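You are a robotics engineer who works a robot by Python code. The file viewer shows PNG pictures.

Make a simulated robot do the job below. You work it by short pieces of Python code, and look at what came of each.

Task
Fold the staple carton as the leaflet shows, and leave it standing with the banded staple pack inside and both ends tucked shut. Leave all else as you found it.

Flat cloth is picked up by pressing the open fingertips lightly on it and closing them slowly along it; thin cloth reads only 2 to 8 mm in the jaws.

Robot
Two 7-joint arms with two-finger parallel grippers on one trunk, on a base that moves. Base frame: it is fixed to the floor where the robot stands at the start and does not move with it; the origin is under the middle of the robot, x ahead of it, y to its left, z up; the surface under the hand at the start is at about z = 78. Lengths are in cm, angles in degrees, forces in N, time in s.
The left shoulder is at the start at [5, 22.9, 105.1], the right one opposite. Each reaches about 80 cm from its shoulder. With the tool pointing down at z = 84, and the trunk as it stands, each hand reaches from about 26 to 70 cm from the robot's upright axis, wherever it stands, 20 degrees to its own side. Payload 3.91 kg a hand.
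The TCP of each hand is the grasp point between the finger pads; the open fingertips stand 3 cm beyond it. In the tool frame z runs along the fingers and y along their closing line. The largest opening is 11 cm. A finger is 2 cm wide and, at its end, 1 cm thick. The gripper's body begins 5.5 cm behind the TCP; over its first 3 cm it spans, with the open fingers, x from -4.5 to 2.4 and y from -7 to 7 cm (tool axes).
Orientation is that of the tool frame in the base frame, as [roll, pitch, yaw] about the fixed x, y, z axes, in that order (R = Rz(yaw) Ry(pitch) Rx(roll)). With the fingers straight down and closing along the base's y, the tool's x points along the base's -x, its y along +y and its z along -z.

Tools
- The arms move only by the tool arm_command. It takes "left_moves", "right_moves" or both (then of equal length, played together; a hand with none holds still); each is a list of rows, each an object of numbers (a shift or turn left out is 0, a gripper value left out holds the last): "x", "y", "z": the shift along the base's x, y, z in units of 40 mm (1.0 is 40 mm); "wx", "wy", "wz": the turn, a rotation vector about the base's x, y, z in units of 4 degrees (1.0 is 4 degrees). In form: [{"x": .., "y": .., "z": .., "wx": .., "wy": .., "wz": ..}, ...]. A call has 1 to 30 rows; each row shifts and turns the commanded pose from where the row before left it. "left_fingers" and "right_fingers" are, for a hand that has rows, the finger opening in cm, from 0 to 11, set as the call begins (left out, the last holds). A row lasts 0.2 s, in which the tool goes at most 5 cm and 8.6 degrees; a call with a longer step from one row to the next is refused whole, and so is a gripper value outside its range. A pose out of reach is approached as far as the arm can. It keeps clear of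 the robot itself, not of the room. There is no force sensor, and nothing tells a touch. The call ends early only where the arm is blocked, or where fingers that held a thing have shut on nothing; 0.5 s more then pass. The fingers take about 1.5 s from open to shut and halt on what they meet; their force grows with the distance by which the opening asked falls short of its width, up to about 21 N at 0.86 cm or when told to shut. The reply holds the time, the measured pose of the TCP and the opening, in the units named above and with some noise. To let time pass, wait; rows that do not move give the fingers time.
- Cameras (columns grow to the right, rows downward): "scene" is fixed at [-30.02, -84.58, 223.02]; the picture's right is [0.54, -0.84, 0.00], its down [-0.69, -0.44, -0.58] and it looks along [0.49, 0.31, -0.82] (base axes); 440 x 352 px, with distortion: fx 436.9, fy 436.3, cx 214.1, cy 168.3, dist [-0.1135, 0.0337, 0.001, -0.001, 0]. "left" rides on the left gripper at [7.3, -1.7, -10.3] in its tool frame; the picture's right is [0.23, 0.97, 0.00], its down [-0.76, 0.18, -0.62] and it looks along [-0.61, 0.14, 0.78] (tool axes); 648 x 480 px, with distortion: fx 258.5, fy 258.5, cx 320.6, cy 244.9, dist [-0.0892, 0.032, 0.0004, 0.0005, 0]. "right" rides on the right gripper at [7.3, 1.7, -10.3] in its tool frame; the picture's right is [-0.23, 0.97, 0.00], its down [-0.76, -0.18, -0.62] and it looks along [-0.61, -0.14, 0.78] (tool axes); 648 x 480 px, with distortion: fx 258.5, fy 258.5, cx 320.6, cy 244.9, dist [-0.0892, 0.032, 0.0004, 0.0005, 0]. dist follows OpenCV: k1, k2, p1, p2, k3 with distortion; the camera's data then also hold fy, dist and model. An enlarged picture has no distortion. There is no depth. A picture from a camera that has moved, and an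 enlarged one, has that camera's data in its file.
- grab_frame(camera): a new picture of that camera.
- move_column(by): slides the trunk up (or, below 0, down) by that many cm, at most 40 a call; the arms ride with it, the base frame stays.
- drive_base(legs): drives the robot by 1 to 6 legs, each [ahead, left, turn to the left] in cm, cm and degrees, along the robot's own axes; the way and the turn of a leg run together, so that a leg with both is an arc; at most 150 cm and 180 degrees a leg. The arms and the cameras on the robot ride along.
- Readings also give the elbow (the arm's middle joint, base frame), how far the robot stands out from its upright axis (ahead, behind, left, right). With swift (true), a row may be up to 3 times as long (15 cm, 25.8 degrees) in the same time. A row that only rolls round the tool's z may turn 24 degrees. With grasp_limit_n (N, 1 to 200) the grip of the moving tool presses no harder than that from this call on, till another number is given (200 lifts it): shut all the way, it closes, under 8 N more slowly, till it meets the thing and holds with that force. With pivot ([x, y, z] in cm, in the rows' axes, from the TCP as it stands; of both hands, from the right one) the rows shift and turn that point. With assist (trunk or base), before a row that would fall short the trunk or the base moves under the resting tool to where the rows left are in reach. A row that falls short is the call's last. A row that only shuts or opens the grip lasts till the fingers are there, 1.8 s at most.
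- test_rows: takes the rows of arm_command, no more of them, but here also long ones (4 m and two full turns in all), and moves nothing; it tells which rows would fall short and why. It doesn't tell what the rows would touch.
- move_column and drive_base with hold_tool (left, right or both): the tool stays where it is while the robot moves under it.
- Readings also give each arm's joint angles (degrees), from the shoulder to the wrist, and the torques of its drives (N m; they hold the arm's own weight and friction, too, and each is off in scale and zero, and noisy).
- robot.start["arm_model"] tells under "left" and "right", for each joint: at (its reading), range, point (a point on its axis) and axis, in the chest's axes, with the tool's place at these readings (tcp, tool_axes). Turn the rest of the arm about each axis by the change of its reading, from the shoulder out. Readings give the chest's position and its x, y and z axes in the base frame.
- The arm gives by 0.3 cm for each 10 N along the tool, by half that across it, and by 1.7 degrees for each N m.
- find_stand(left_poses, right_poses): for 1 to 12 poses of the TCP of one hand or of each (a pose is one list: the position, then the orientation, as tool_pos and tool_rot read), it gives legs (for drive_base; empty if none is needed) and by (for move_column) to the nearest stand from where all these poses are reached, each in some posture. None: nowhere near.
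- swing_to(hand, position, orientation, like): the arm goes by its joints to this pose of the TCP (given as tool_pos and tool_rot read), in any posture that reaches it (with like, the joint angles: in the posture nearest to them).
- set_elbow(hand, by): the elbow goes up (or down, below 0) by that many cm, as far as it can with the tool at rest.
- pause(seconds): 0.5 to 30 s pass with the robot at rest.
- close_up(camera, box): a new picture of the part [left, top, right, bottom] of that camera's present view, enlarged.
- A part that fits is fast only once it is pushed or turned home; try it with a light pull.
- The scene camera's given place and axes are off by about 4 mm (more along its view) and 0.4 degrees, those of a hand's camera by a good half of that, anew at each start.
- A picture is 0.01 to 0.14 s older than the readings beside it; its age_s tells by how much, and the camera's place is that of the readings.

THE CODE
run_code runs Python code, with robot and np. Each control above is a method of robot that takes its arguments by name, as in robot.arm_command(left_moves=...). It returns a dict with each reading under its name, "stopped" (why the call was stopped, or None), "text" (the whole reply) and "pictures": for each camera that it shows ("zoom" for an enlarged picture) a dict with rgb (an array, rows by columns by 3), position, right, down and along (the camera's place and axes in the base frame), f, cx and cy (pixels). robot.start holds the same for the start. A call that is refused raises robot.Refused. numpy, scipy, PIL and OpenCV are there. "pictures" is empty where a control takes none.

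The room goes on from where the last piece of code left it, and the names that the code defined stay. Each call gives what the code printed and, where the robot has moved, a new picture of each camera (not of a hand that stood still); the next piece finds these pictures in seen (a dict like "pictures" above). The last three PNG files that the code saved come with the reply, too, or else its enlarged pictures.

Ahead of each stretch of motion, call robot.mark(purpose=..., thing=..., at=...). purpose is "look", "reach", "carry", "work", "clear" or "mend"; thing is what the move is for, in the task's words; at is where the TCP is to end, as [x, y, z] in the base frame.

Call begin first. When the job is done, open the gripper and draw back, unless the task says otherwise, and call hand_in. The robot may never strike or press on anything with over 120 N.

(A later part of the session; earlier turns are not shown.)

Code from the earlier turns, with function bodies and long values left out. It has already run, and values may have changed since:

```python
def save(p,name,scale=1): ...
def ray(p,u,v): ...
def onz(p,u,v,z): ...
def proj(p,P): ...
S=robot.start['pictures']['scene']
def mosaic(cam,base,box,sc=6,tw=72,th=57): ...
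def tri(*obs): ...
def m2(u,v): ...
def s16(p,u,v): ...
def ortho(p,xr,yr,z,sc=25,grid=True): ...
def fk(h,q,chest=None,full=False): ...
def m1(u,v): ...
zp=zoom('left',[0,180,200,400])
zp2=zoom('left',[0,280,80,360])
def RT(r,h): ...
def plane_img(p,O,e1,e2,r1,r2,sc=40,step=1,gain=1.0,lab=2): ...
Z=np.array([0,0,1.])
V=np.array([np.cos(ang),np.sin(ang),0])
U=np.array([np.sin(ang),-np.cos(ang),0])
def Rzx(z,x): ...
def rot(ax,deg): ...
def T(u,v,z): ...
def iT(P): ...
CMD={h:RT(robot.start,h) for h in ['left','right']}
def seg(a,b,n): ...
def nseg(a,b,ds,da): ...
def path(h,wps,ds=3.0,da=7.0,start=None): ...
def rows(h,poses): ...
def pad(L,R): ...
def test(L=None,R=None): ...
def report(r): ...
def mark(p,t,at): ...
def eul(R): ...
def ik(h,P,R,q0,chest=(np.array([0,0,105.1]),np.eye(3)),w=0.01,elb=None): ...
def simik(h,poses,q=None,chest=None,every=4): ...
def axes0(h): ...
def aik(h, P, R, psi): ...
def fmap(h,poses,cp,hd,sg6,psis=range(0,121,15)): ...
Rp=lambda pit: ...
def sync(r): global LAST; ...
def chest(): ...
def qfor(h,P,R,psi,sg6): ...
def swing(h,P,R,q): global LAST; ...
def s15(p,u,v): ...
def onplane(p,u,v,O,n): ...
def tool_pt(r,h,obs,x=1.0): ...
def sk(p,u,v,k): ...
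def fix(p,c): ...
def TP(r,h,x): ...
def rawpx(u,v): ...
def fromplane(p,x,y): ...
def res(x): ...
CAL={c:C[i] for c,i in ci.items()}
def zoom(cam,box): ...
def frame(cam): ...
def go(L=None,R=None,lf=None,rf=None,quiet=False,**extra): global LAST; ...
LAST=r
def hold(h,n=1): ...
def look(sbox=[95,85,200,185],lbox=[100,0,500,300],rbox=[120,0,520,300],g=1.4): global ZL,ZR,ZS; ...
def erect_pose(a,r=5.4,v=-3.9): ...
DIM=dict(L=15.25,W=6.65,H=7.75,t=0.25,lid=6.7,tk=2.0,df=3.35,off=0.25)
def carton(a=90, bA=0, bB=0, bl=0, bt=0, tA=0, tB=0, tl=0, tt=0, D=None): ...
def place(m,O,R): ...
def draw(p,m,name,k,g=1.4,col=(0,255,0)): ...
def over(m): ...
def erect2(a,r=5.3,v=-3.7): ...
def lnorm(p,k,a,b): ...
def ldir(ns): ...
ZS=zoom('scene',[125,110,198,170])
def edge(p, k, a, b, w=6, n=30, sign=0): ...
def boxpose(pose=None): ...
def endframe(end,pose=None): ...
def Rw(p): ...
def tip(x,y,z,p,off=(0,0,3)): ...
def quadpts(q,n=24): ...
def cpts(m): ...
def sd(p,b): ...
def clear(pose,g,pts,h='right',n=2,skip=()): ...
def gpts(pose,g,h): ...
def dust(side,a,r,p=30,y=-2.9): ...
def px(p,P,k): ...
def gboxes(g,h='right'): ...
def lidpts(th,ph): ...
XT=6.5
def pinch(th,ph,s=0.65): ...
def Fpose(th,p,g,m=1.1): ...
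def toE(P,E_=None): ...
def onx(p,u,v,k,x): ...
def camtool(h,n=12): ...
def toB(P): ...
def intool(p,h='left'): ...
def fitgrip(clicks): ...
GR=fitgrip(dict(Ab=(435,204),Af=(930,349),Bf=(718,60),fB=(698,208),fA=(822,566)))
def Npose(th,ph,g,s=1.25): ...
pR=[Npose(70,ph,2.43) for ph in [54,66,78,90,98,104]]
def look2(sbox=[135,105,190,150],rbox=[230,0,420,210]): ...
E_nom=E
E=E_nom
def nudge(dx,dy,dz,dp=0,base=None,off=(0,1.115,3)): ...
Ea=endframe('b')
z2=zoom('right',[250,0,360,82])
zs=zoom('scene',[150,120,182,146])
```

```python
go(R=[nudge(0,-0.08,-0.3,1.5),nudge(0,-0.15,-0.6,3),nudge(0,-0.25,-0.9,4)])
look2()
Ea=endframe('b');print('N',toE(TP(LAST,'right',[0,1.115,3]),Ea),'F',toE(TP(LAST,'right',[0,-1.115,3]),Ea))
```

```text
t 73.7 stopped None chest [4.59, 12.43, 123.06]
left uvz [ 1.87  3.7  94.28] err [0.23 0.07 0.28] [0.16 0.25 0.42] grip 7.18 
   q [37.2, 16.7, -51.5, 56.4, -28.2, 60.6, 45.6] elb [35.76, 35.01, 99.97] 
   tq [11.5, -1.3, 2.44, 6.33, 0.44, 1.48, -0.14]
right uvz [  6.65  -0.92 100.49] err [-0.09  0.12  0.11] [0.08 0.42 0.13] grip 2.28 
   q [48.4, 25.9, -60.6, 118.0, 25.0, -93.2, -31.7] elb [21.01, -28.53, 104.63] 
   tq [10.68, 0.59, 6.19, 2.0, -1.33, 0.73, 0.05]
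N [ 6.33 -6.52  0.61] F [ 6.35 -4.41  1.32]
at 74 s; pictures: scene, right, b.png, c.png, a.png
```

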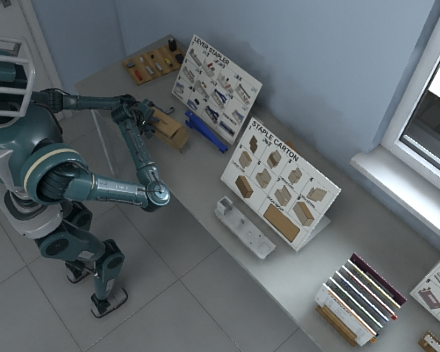

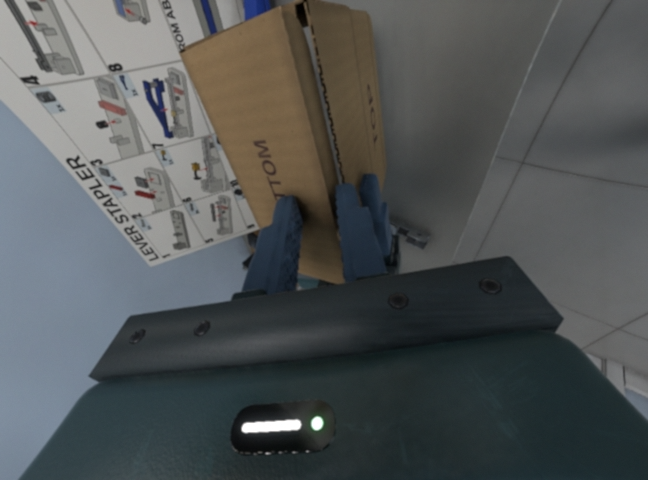

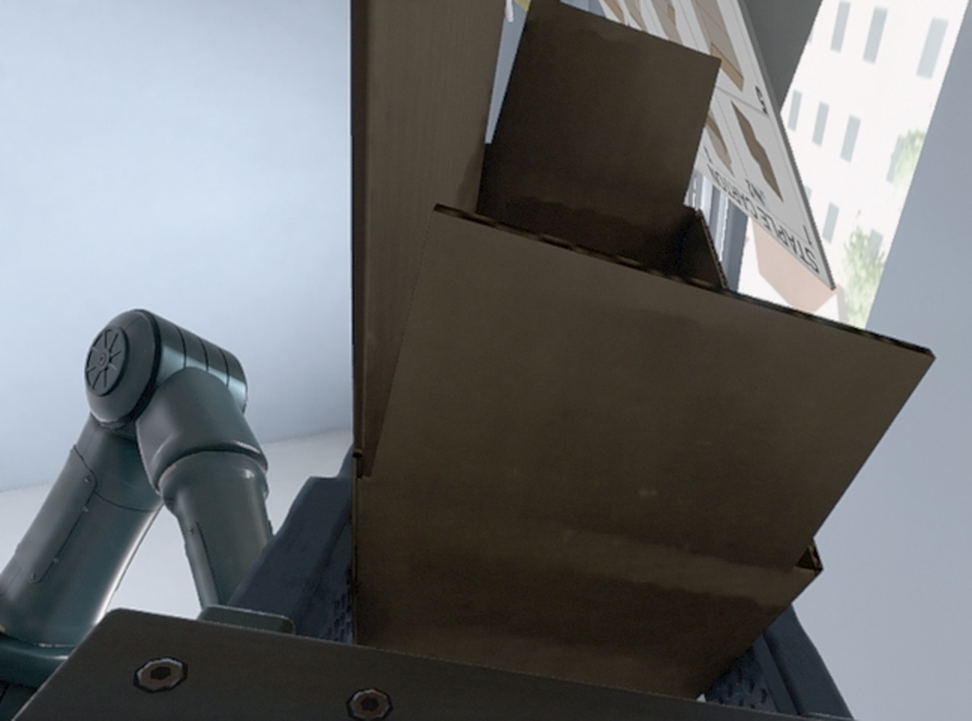

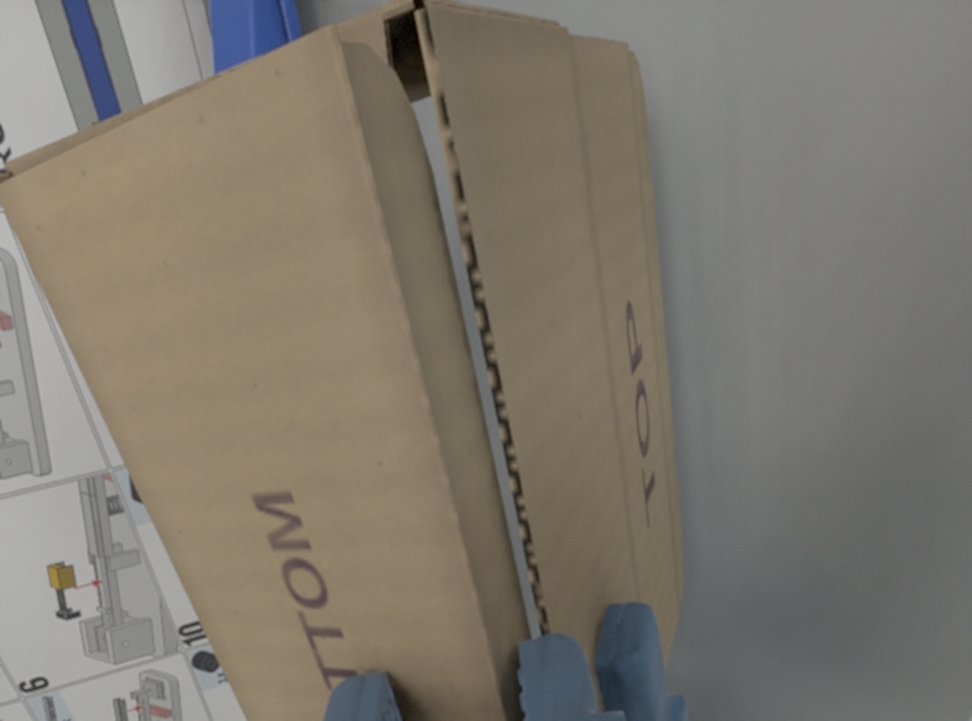

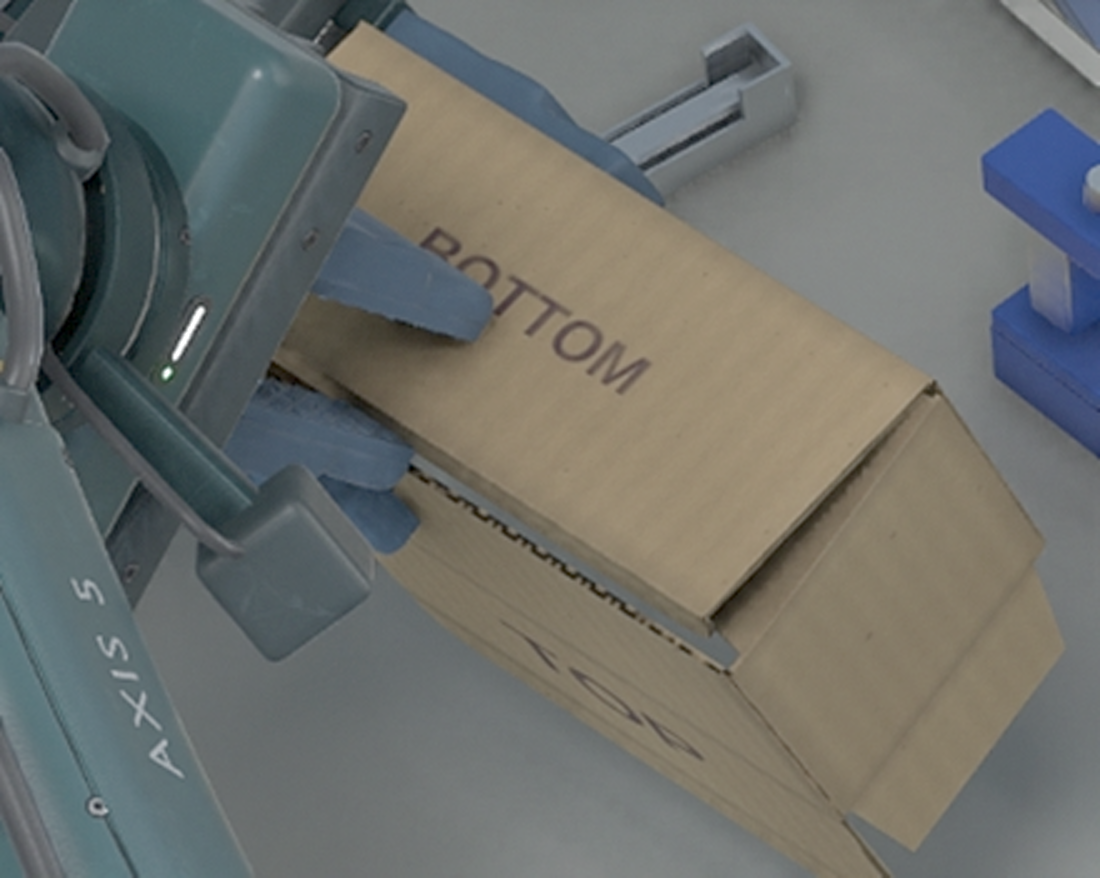

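```python
t=tri(sk(ZS,711,615,2.5),sk(ZR,336,26,1.5));print(toE(t[0],Ea),t[1]);t2=tri(sk(ZS,729,672,2.5),sk(ZR,420,6,1.5));print(toE(t2[0],Ea))
go(R=[nudge(0,-0.15,-0.27,1),nudge(0,-0.6,-0.38,1),nudge(0,-1.1,-0.52,1),nudge(0,-1.25,-0.8,1),nudge(0,-1.25,-1.05,1)])
look2()
Ea=endframe('b');print('N',toE(TP(LAST,'right',[0,1.115,3]),Ea),'F',toE(TP(LAST,'right',[0,-1.115,3]),Ea))
```

```text
[15.09 -6.52  1.32] [0.08, 0.08]
[15.22 -6.93 -0.43]
t 75.0 stopped None chest [4.6, 12.43, 123.06]
left uvz [ 1.89  3.47 93.87] err [ 0.    0.11 -0.13] [ 0.88 -0.42 -0.28] grip 7.18 
   q [37.3, 16.8, -51.9, 56.2, -28.7, 60.9, 45.3] elb [36.11, 34.83, 99.89] 
   tq [15.56, -0.75, 5.45, 7.55, 1.97, 0.84, 0.18]
right uvz [ 6.78 -1.64 99.21] err [0.04 0.08 0.26] [-0.12 -0.56  0.22] grip 2.28 
   q [46.3, 27.3, -62.1, 119.6, 21.3, -91.0, -30.6] elb [19.85, -29.08, 104.09] 
   tq [6.63, 1.06, 3.52, 1.78, 0.17, -0.24, 0.01]
N [ 6.39 -7.07  0.03] F [ 6.36 -4.98  0.79]
at 75 s; pictures: scene, right, left, b.png, c.png, a.png
```

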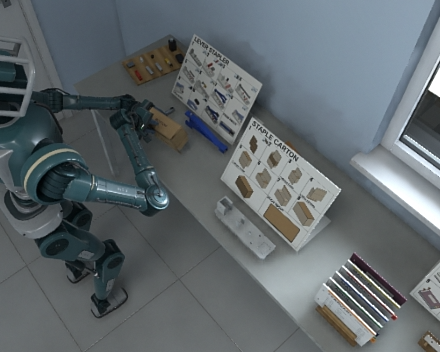

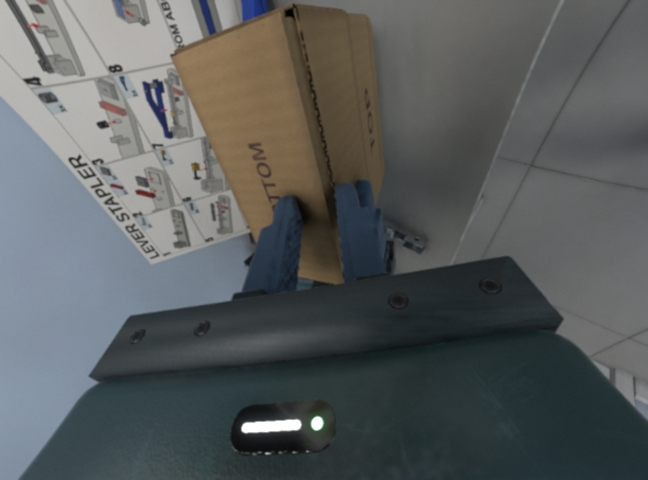

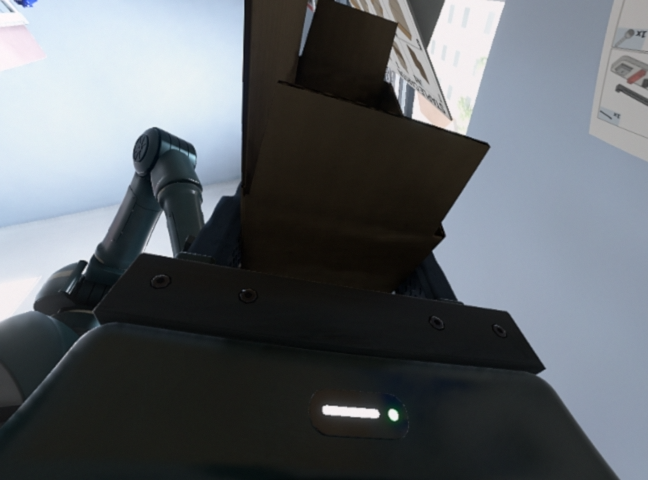

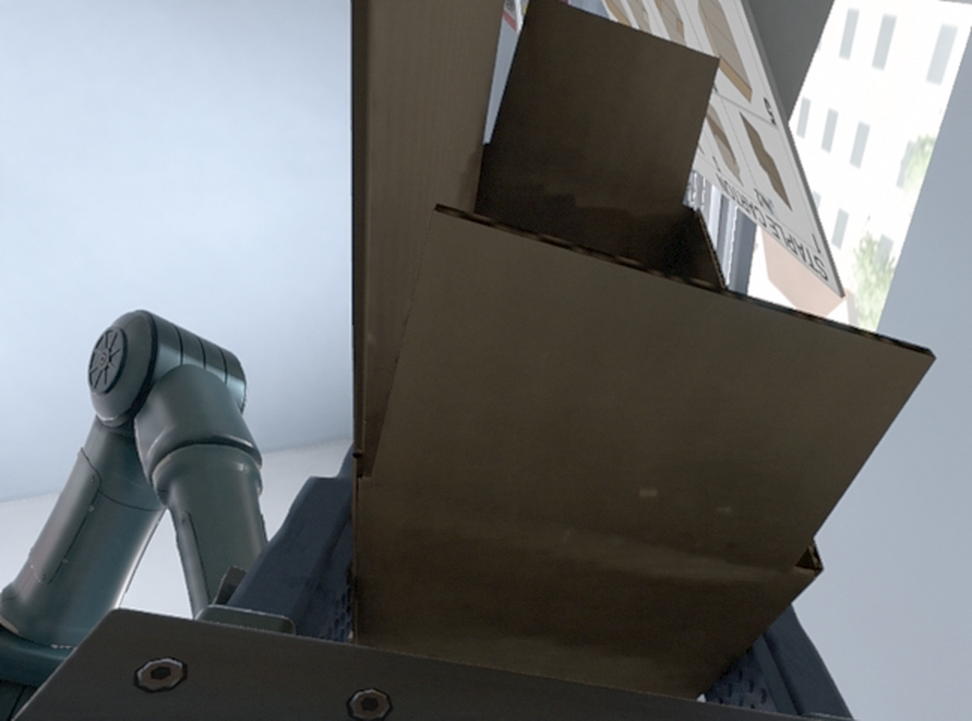

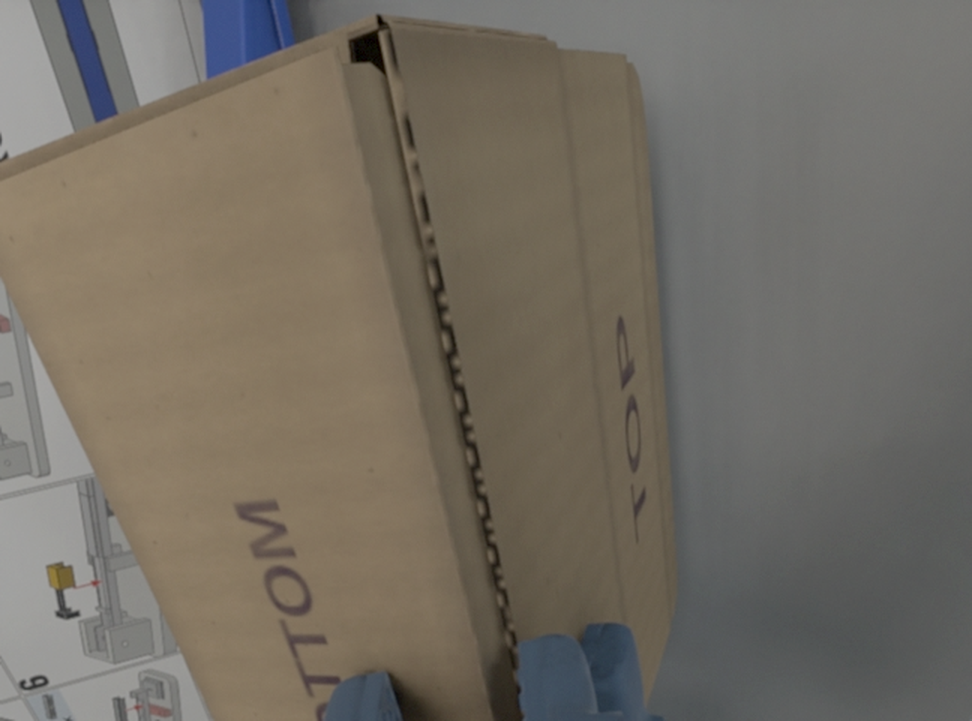

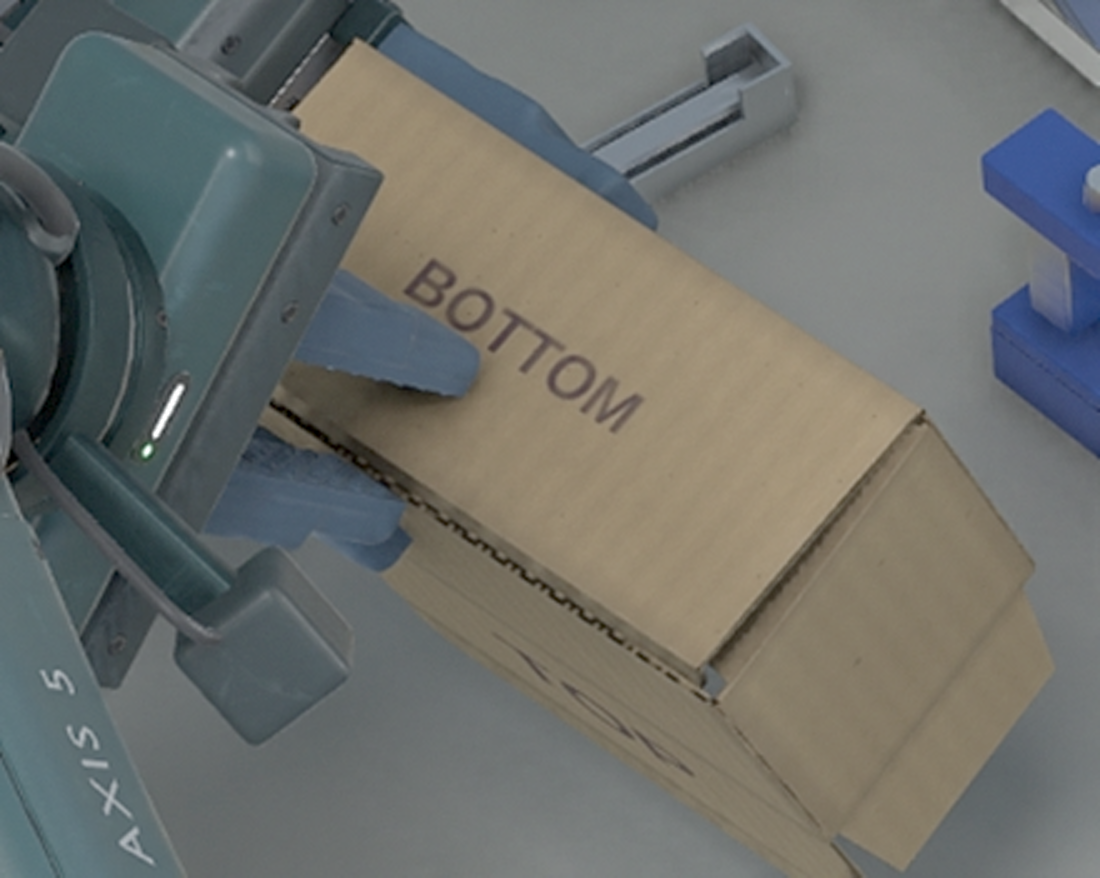

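```python
go(R=[nudge(0,-0.3,-0.15),nudge(0,-0.38,-0.5),nudge(0,-0.38,-0.85)])
look2()
Ea=endframe('b');print('N',toE(TP(LAST,'right',[0,1.115,3]),Ea),'F',toE(TP(LAST,'right',[0,-1.115,3]),Ea))
z2=zoom('right',[240,0,350,82]);draw(z2,{},'b.png',1.6,g=1.7)
```

```text
t 75.9 stopped None chest [4.59, 12.43, 123.06]
left uvz [ 1.92  3.44 93.87] err [-0.04  0.09 -0.13] [ 0.96 -0.72 -0.23] grip 7.18 
   q [37.4, 16.8, -52.0, 56.3, -28.9, 60.9, 45.2] elb [36.16, 35.07, 99.87] 
   tq [17.19, -1.1, 7.03, 8.07, 2.72, 0.86, 0.24]
right uvz [ 6.89 -1.73 98.69] err [-0.   -0.02  0.67] [ 0.02 -1.08  0.11] grip 2.3 
   q [45.4, 27.6, -62.7, 119.3, 19.9, -89.6, -30.2] elb [19.56, -29.02, 104.07] 
   tq [4.74, 1.85, 2.24, 1.3, 0.83, -0.66, 0.01]
N [ 6.45 -7.27 -0.41] F [ 6.43 -5.18  0.36]
at 76 s; pictures: scene, right, c.png, a.png, b.png
```

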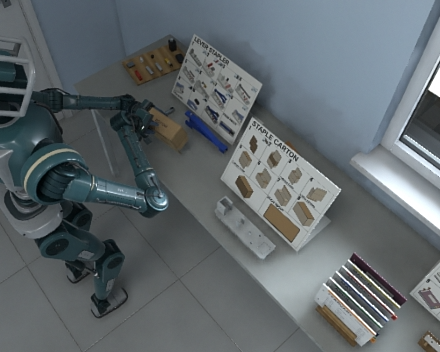

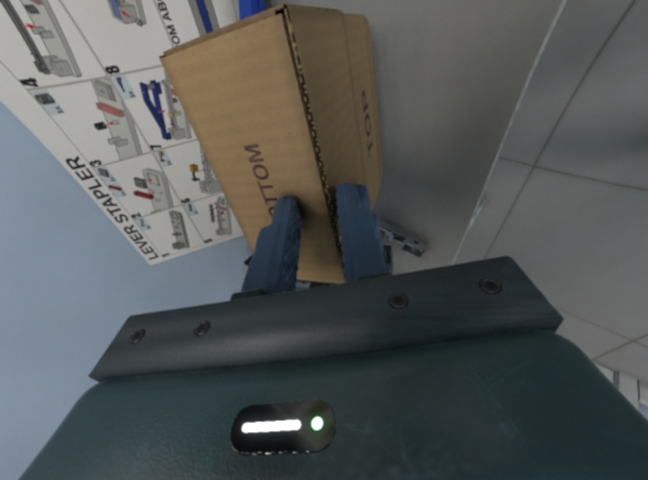

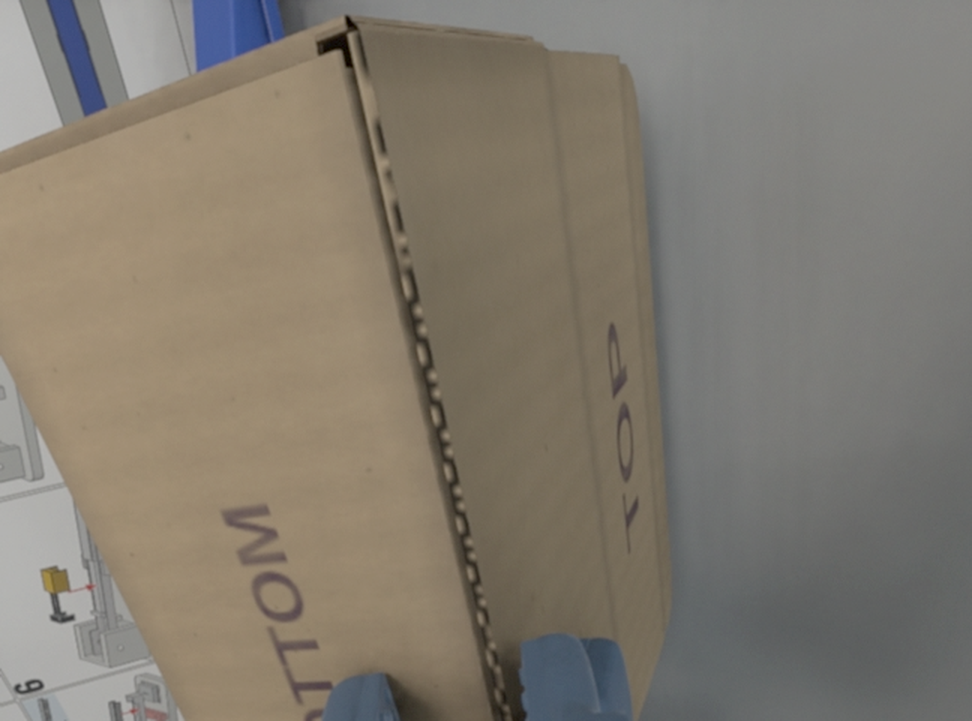

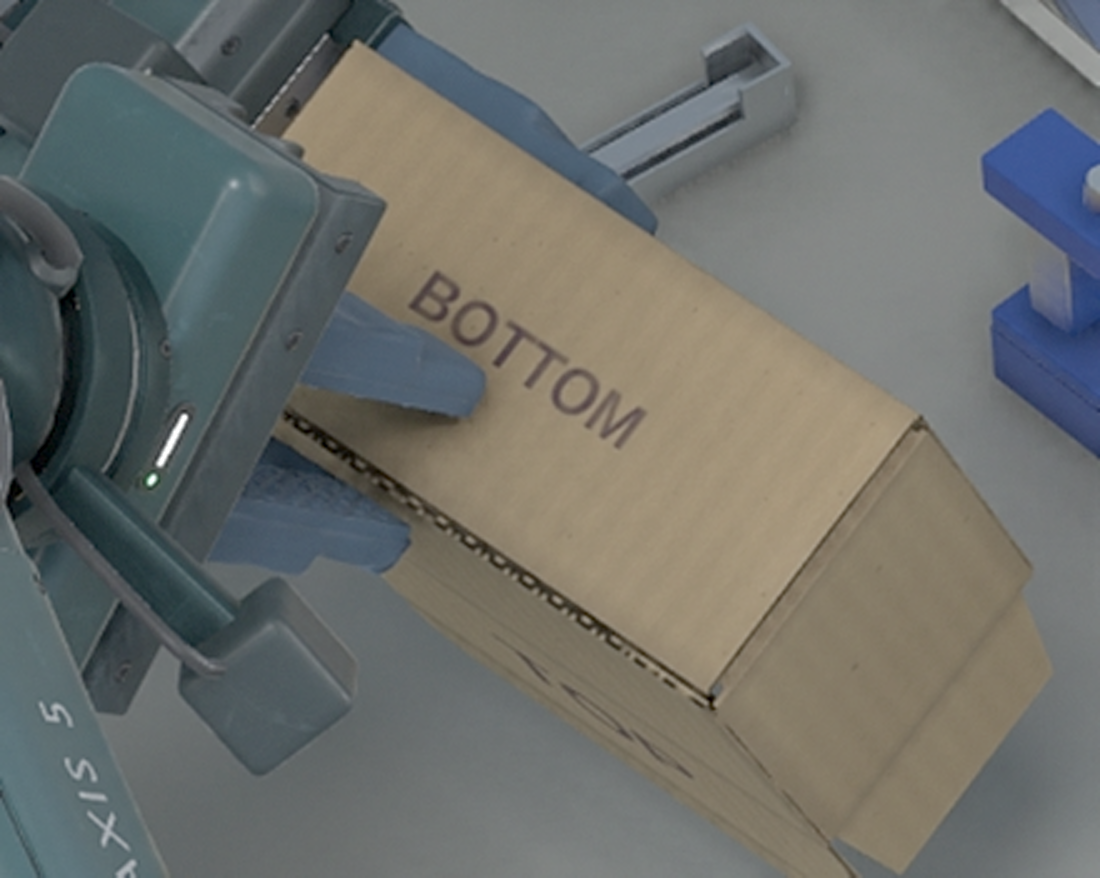

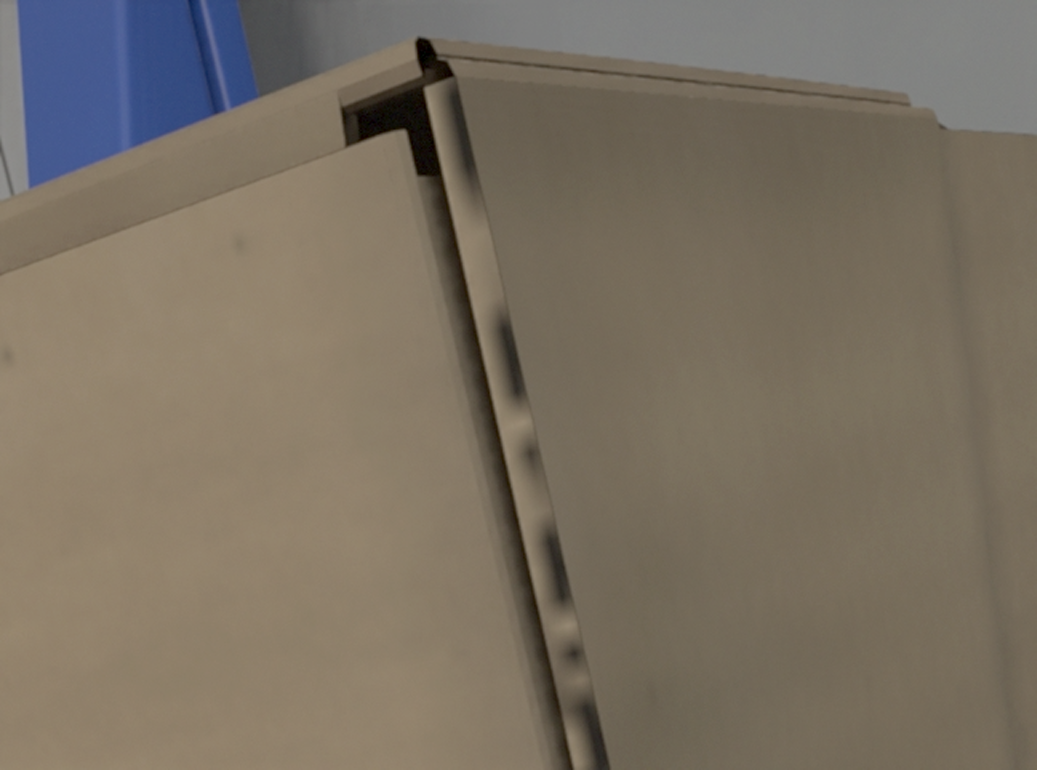

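```python
pR=[nudge(0,0,0.8),nudge(0,-0.5,2.2),nudge(1.5,-2.5,3.5,6),nudge(3.5,-5,4,12)]
mark('clear','bottom lid of the staple carton',pR[-1][0])
go(R=pR)
look2(rbox=[150,20,450,290])
Ea=endframe('b')
```

```text
t 77.4 stopped None chest [4.59, 12.43, 123.06]
left uvz [ 1.87  3.53 94.26] err [0.06 0.12 0.26] [ 0.01 -0.01 -0.27] grip 7.18 
   q [37.2, 16.5, -51.6, 56.0, -28.3, 61.4, 45.2] elb [36.15, 34.93, 99.89] 
   tq [12.27, 0.19, 3.46, 5.04, 0.73, 0.3, -0.07]
right uvz [11.39 -7.65 99.79] err [0.05 0.13 0.05] [-0.05  0.14  0.13] grip 2.12 
   q [36.9, 40.8, -65.7, 137.9, 4.7, -87.2, -23.7] elb [12.69, -33.14, 103.91] 
   tq [7.42, 1.54, 4.92, 3.65, -0.54, 0.43, -0.04]
at 77 s; pictures: scene, right, b.png, c.png, a.png
```

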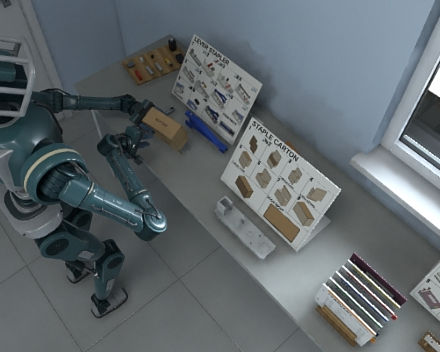

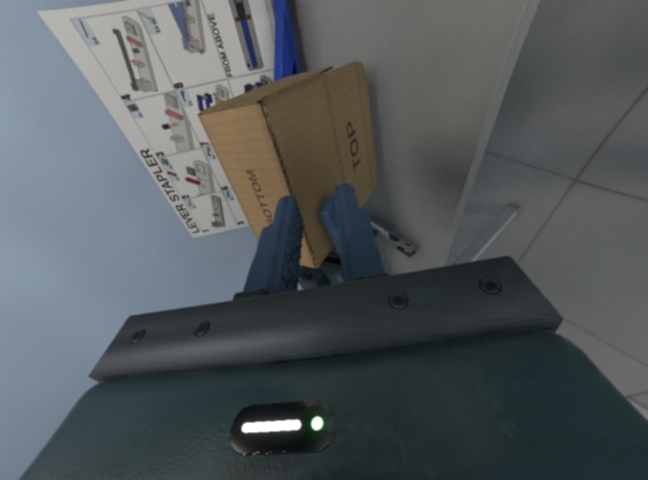

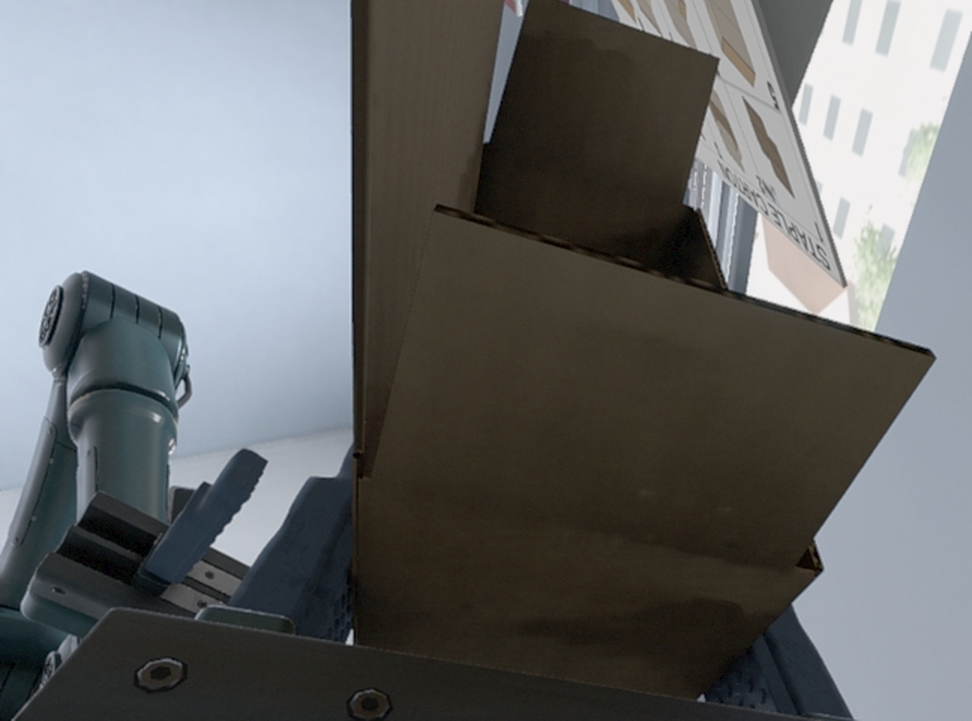

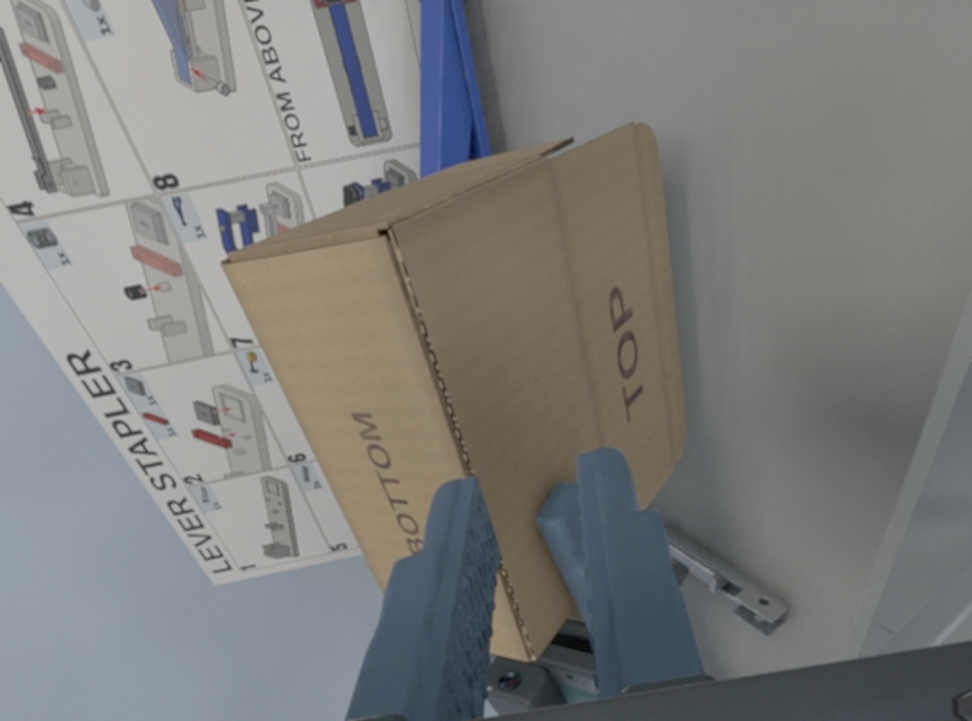

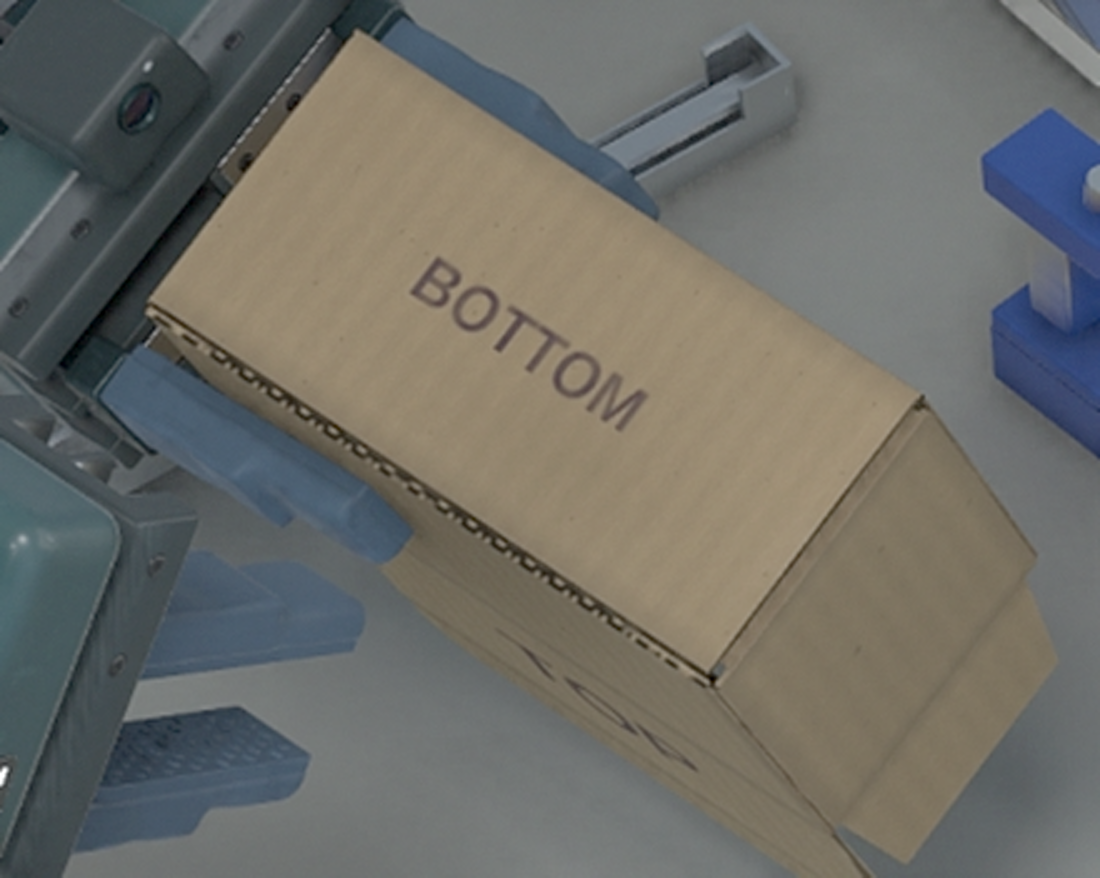

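```python
Sf=fix(S,CAL['scene'])
def m1(u,v): return (Sf,215+u/8,110+v/8)
def m2(u,v): return (Sf,90+u/6,25+v/6)
bl=iT(onz(*m1(45,551),78.2));br=iT(onz(*m1(655,1131),78.2));print('carton leaflet',bl,br,iT(onz(*m1(929,888),78.2)))
print(iT(onplane(*m1(297,57),T(bl[0],0,0),U)),iT(onplane(*m1(1006,640),T(br[0],0,0),U)))
bl2=iT(onz(*m2(489,404),78.2));br2=iT(onz(*m2(853,722),78.2));print('stapler leaflet',bl2,br2,iT(onz(*m2(1043,590),78.2)))
print(iT(onplane(*m2(625,53),T(bl2[0],0,0),U)),iT(onplane(*m2(1036,356),T(br2[0],0,0),U)))
print('wall',iT(onz(*m1(860,362),78)))
zp2f=fix(zp2,CAL['left']);zpf=fix(zp,CAL['left'])
print('plate corner',iT(onz(*s15(zp2f,567,191),78)))
A=onz(*s15(zp2f,255,281),78);Bc=onz(*s15(zp2f,238,395),78);print('pack bottom corners',iT(A),iT(Bc),np.linalg.norm(A-Bc),iT(onz(*s15(zp2f,75,221),78)),iT(onz(*s15(zp2f,0,197),78)))
zs=zoom('scene',[275,132,315,164]);draw(zs,{},'a.png',2,g=1.6)
for zz_ in [83,84,85]: print(iT(onz(*m1(587,250),zz_)),iT(onz(*m1(684,366),zz_)))
print('blue',iT(onz(*m2(803,772),78)),iT(onz(*m2(826,755),78)),'base',iT(onz(*m1(0,820),78)),iT(onz(*m1(480,1100),78)))
print(LAST['stands out'])
draw(zoom('scene',[0,170,190,352]),{},'b.png',2,g=1.6)
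```

```text
carton leaflet [31.64 11.79 78.2 ] [73.37 11.56 78.2 ] [73.5  30.48 78.2 ]
[ 31.64  26.82 103.93] [ 73.37  27.03 103.34]
stapler leaflet [-19.9   26.89  78.2 ] [22.04 26.82 78.2 ] [22.06 45.7  78.2 ]
[-19.9   41.82 104.03] [ 22.04  41.84 104.05]
wall [50.69 51.98 78.  ]
plate corner [31.19 30.27 78.  ]
pack bottom corners [36.95 36.73 78.  ] [38.01 41.83 78.  ] 5.211941268194695 [39.64 36.04 78.  ] [40.72 35.8  78.  ]
[38.4  43.12 83.  ] [46.8  41.33 83.  ]
[38.87 42.42 84.  ] [47.21 40.65 84.  ]
[39.34 41.72 85.  ] [47.61 39.96 85.  ]
blue [22.92 21.31 78.  ] [22.86 23.52 78.  ] base [41.69  0.03 78.  ] [66.99  6.8  78.  ]
[57.2, 29.5, 37.6, 48.6]
at 77 s; pictures: a.png, b.png
```

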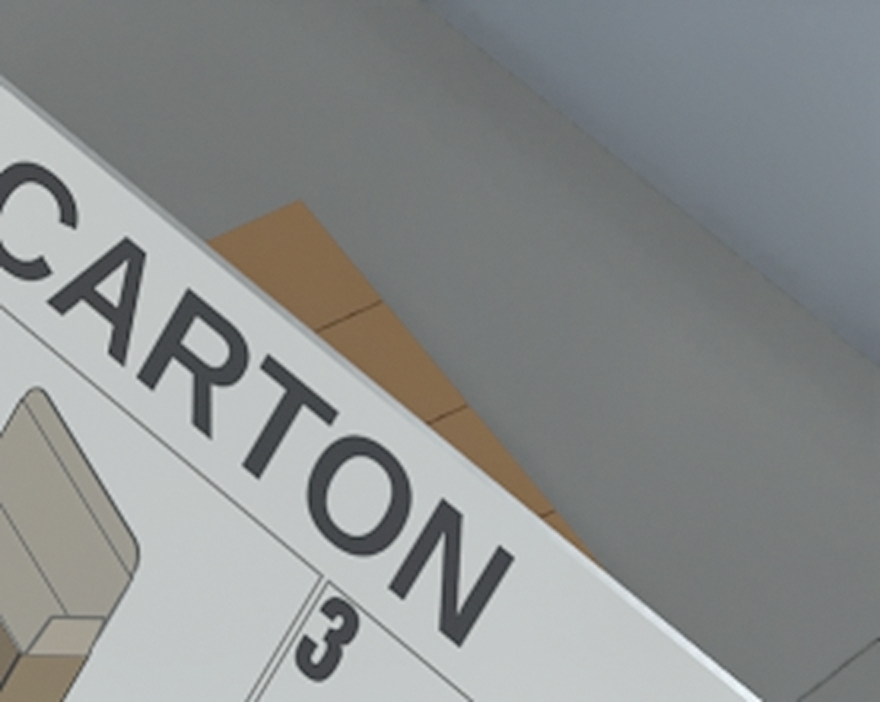

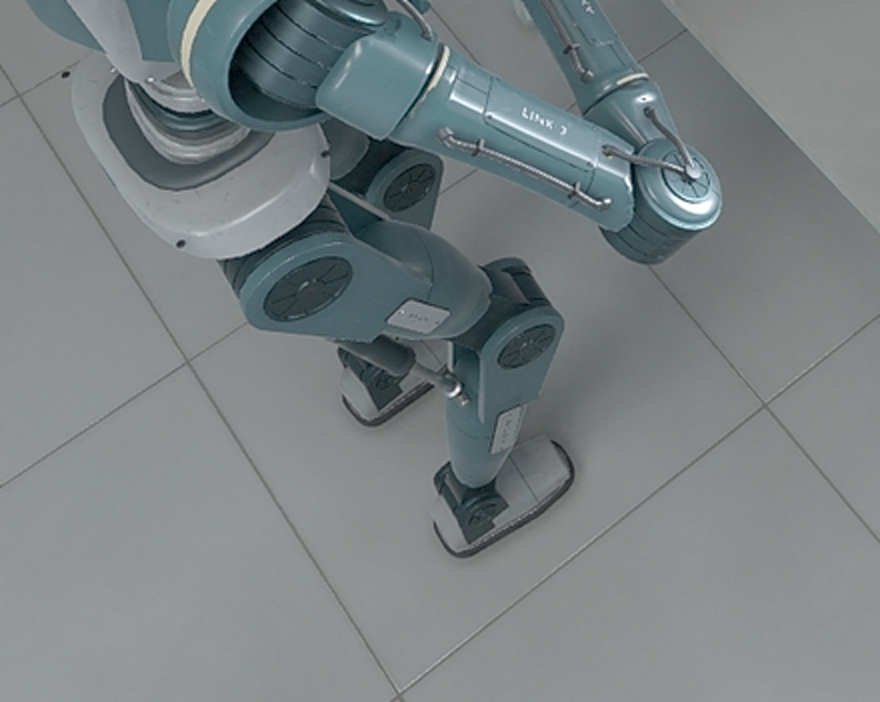

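```python
ENV={'leaf1':quadpts([T(31.5,11.7,78),T(73.5,11.7,78),T(73.5,27.2,104),T(31.5,27.2,104)],50),
'leaf2':quadpts([T(-20,26.8,78),T(22.1,26.8,78),T(22.1,42,104),T(-20,42,104)],50),
'wall':quadpts([T(10,52,78),T(80,52,78),T(80,52,150),T(10,52,150)],50),
'mag':quadpts([T(-14,-2,81),T(-11,-2,81),T(-10,22,81),T(-13,22,81)],20),
'blue':quadpts([T(-1,19,84),T(23,21,82),T(23,25,82),T(-1,25,84)],20),
'base':quadpts([T(40,-1,83),T(68,-1,80),T(68,7,80),T(40,7,83)],20)}
def segd(p,a,b):
    t=np.clip((p-a)@(b-a)/((b-a)@(b-a)),0,1);return np.linalg.norm(p-a-t[:,None]*(b-a),axis=1).min()
def armclear(el,pose):
    w=pose[0]-19*pose[1][:,2]
    return min((round(min(segd(p,el,w)-4.5,np.linalg.norm(p-w,axis=1).min()-6),1),k) for k,p in ENV.items())
Rpk=rot(Z,-13)@Rp(0);Ppk=T(44.5,38,85.3)
for hd,ur,vr in [(0,22,-23),(20,22,-24),(20,28,-24),(35,24,-26),(35,30,-26),(35,36,-26),(50,34,-28)]:
    cp=T(ur,vr,127.5);Rc=rot(Z,hd-16.1);print(hd,ur,vr)
    for nm,pose in [('grasp',(Ppk,Rpk)),('over',(T(44.5,34,113),rot(U,20)@Rpk))]:
        o=[]
        for psi in [60,90,110,130,150]:
            so=[x for x in aik('right',Rc.T@(pose[0]-cp),Rc.T@pose[1],psi) if x[1][5]<0]
            if so:
                b=max(so,key=lambda x:x[0]);o.append((psi,int(b[0]),float(armclear(cp+Rc@b[2],pose)[0])));qq=b[1] if psi==110 else (qq if psi>110 else None)
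        print('  ',nm,o,qq.round(0) if o else '')
for uv in [(325,155),(181,243),(66,75)]:
    zz_=zoom('scene',[0,170,190,352]);print([ (iT(onz(*sk(zz_,*uv,2),h))-np.array([1,-50,0])).round(0) for h in [72,76,80]])
```

```text
0 22 -23
   grasp [(60, 20, -0.7), (90, 20, -0.1), (110, 20, 0.4), (130, 16, 0.7), (150, -3, 1.0)] [  71.   10. -110.   22.  105.  -64.  -65.]
   over [(60, 15, 18.5), (90, 35, 18.5), (110, 30, 18.5), (130, 7, 18.5), (150, -10, 18.5)] [ 112.   41. -116.   91.   92.  -65.  -28.]
20 22 -24
   grasp [(60, 36, -1.4), (90, 51, 1.1), (110, 28, 2.5), (130, 3, 3.5), (150, -17, 4.0)] [  78.   48. -118.   61.  102.  -53.  -47.]
   over [(60, 20, 18.5), (90, 20, 18.5), (110, 24, 18.5), (130, 9, 18.5), (150, -6, 18.5)] [-27. 122.  15. 108.  96. -54. -24.]
20 28 -24
   grasp [(60, 35, -1.5), (90, 49, 1.1), (110, 30, 2.6), (130, 6, 3.5), (150, -13, 4.1)] [  77.   42. -117.   60.  100.  -55.  -39.]
   over [(60, 15, 17.9), (90, 34, 18.5), (110, 22, 18.5), (130, 8, 18.5), (150, -7, 18.5)] [-41. 124.  33. 108.  92. -60. -14.]
35 24 -26
   grasp [(60, 39, -1.0), (90, 55, 1.9), (110, 21, 3.3), (130, -8, 4.2), (150, -13, 4.7)] [  81.   67. -125.   69.  104.  -48.  -44.]
   over [(60, 25, 18.5), (90, 30, 18.5), (110, 22, 18.5), (130, 7, 18.5), (150, 1, 18.5)] [  5. 125. -26. 114. 100. -47. -25.]
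35 30 -26
   grasp [(60, 37, -1.0), (90, 54, 2.1), (110, 23, 3.5), (130, -4, 4.4), (150, -14, 4.8)] [  80.   61. -124.   70.  101.  -49.  -36.]
   over [(60, 20, 18.5), (90, 29, 18.5), (110, 24, 18.5), (130, 8, 18.5), (150, -7, 18.5)] [ -7. 123.  -9. 114.  95. -53. -13.]
35 36 -26
   grasp [(60, 36, -1.1), (90, 52, 2.1), (110, 26, 3.6), (130, 0, 4.4), (150, -16, 4.8)] [  79.   54. -121.   68.  100.  -51.  -29.]
   over [(60, 14, 16.8), (90, 24, 18.5), (110, 25, 18.5), (130, 9, 18.5), (150, -7, 18.5)] [-24. 122.  12. 113.  92. -59.  -5.]
50 34 -28
   grasp [(60, 40, -0.4), (90, 58, 2.8), (110, 15, 4.1), (130, -10, 4.8), (150, -8, 4.8)] [  85.   77. -132.   75.  104.  -45.  -34.]
   over [(60, 24, 18.5), (90, 26, 18.5), (110, 17, 18.5), (130, 4, 18.5), (150, 2, 18.5)] [ 15. 129. -40. 118.  98. -47. -14.]
[array([-3.,  6., 72.]), array([ 0.,  6., 76.]), array([ 3.,  5., 80.])]
[array([ -3., -11.,  72.]), array([ -0., -10.,  76.]), array([  2., -10.,  80.])]
[array([-31., -11.,  72.]), array([-27., -10.,  76.]), array([-24., -10.,  80.])]
at 77 s; pictures: 295_zoom.png, 296_zoom.png, 297_zoom.png
```

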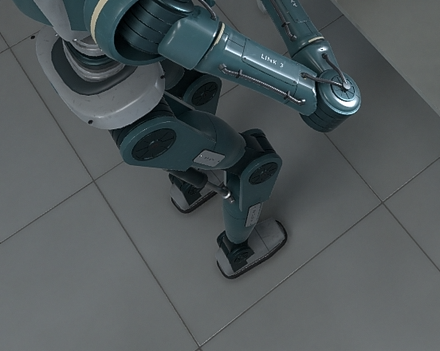

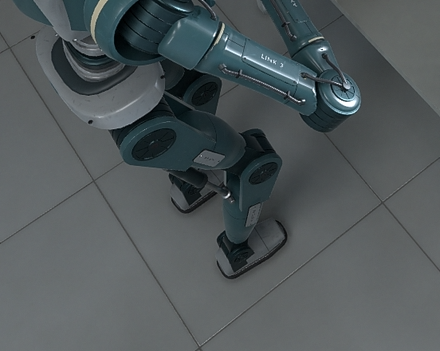

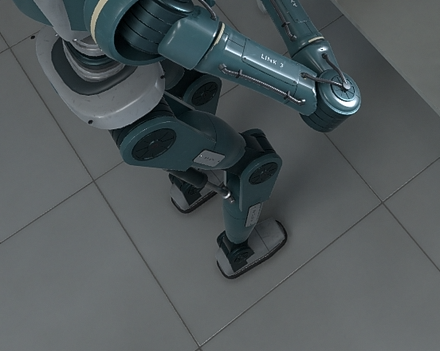

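```python
print('foot',iT(onz(*sk(zz_,505,500,2),2))-[1,-50,0],iT(onz(*sk(zz_,385,390,2),2))-[1,-50,0])
for n,uv in dict(hip=(308,288),knee=(528,345),thighfront=(400,232),pelvfront=(328,165)).items():
    print(n,[(iT(onplane(*sk(zz_,*uv,2),T(1+d,0,0),U))-[1,-50,0]).round(0) for d in [8,12,16]])
STAND=(28,-25,25)
def stand_tf(u,v,hd,dz=0):
    cp,Rc=chest();Rn=rot(Z,hd-16.1)@Rc.T;cn=T(u,v,cp[2]+dz)
    return (lambda p:(Rn@(p[0]-cp)+cn,Rn@p[1])),(lambda p:(Rn.T@(p[0]-cn)+cp,Rn.T@p[1]))
fw,bw=stand_tf(*STAND,4.5)
Rup=rot(Z,10)@np.stack([U,Z,-V],1)@GR[1].T
LU=(T(2,-4,94),Rup)
over_=(T(44.5,36,113),rot(U,10)@Rpk)
pL=path('left',[(*LU,21)])
pR=path('right',[(T(20,-11,102),rot(Z,-8)@CMD['right'][1],5),(*bw(over_),16)])
print(min(clear(r_,9,cpts(place(carton(bA=90,bB=90,bl=90,bt=90),*boxpose(l_))),n=1)[0] for l_,r_ in zip(pL,pR)))
print(min(min(v[:,2].min() for v in place(carton(bA=90,bB=90,bl=90,bt=90),*boxpose(l_)).values()) for l_ in pL))
test(pL,pR);simik('left',pL);simik('right',pR)
print(iT(fw(LU)[0]),iT(bw(over_)[0]))
```

```text
foot [13.05  2.06  2.  ] [-11.64  -2.2    2.  ]
hip [array([ 8., -3., 69.]), array([12., -3., 75.]), array([16., -3., 82.])]
knee [array([ 8., 15., 27.]), array([12., 14., 35.]), array([16., 13., 43.])]
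thighfront [array([ 8.,  8., 68.]), array([12.,  7., 74.]), array([16.,  7., 81.])]
pelvfront [array([ 8.,  5., 86.]), array([12.,  4., 91.]), array([16.,  4., 97.])]
(6.65, 'bl', 'tip-')
80.96008596040919
right hand would fall short: row 3, 4, 5 (row 3: joint 4 at its end (1 is at the shoulder); short by 1.1 cm and 1.0 degrees; another posture of the arm reaches the last pose; with assist the robot looks for a place from which the rows are in reach)
0 [ 37.  16. -51.  56. -30.  62.  39.] 0.0 [ 36.  35. 100.]
4 [ 37.  18. -50.  60. -38.  64.  15.] 0.0 [ 36.  35. 100.]
8 [ 35.  20. -48.  67. -47.  61.  -7.] 0.0 [ 36.  37. 100.]
12 [ 33.  23. -47.  77. -57.  56. -28.] 0.0 [35. 39. 99.]
16 [ 29.  26. -46.  87. -67.  49. -48.] 0.0 [33. 41. 99.]
20 [ 24.  28. -45.  95. -77.  41. -70.] 0.0 [31. 43. 98.]
0 [ 36.  44. -65. 141.   5. -88. -22.] 0.04 [ 12. -34. 105.]
4 [ 35.  56. -62. 144.   9. -85. -17.] 2.92 [  8. -38. 108.]
8 [ 43.  68. -54. 144.  34. -85. -13.] 0.06 [  5. -41. 114.]
12 [ 52.  71. -51. 132.  55. -85. -16.] 0.01 [  5. -41. 117.]
16 [ 62.  71. -55. 116.  69. -90. -21.] 0.01 [  6. -42. 119.]
20 [ 78.  68. -68.  96.  79. -96. -26.] 0.01 [  8. -42. 121.]
[10.32 15.39 98.5 ] [ 41.67   0.41 108.5 ]
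at 77 s; pictures: scene
```

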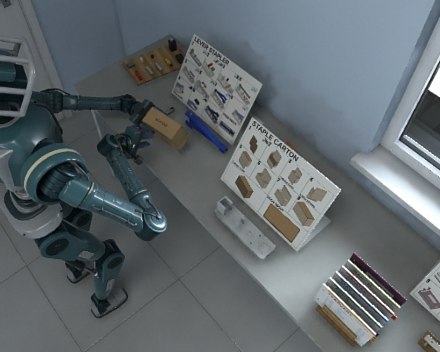

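```python
pR=path('right',[(*bw(over_),21)])
c=min(clear(r_,9,cpts(place(carton(bA=90,bB=90,bl=90,bt=90),*boxpose(l_))),n=1)[0] for l_,r_ in zip(pL,pR));print(c)
assert c[0]>1.5
mark('carry','staple carton',LU[0])
go(pL,pR,rf=9)
mark('reach','banded staple pack',Ppk)
r=robot.move_column(by=4.5);sync(r);report(r)
def drive_to(u,v,hd,**kw):
    cp,Rc=chest();d=Rc.T@(T(u,v,cp[2])-cp);th=hd-16.1-np.degrees(np.arctan2(Rc[1,0],Rc[0,0]))
    return d,th
print(drive_to(*STAND))
```

```text
(5.47, 'bl', 'tip-')
t 82.0 stopped None chest [4.6, 12.43, 123.09]
left uvz [ 1.89 -3.98 94.17] err [0.05 0.1  0.17] [-0.23  0.1   0.21] grip 7.18 
   q [23.3, 27.8, -43.8, 95.4, -77.7, 41.9, -69.7] elb [31.13, 42.43, 98.21] 
   tq [9.8, 0.63, 4.06, 5.33, 0.63, -0.31, -0.04]
right uvz [ 41.6    0.39 108.49] err [-0.    0.07 -0.01] [0.25 0.24 0.17] grip 9.0 
   q [58.1, 61.1, -39.0, 95.7, 68.6, -106.7, -29.7] elb [9.83, -40.32, 116.16] 
   tq [10.31, 4.69, 6.06, 1.2, -0.19, 0.07, 0.02]
t 83.1 stopped None chest [4.5, 12.48, 127.54]
left uvz [ 1.84 -3.92 98.56] err [0. 0. 0.] [0. 0. 0.] grip 7.18 
   q [23.4, 27.8, -43.9, 95.4, -77.6, 41.9, -69.4] elb [31.37, 42.59, 102.37] 
   tq [10.14, 1.54, 3.58, 5.91, 0.48, -0.43, 0.01]
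right uvz [ 41.62   0.58 113.04] err [0. 0. 0.] [0. 0. 0.] grip 9.0 
   q [58.3, 61.1, -39.2, 95.7, 68.6, -106.6, -29.7] elb [9.68, -40.26, 120.23] 
   tq [10.16, 4.46, 6.29, 1.43, -0.07, 0.06, -0.01]
(array([ 23.06, -26.98,   0.01]), np.float64(24.748593970005608))
at 83 s; pictures: scene, right, left
```

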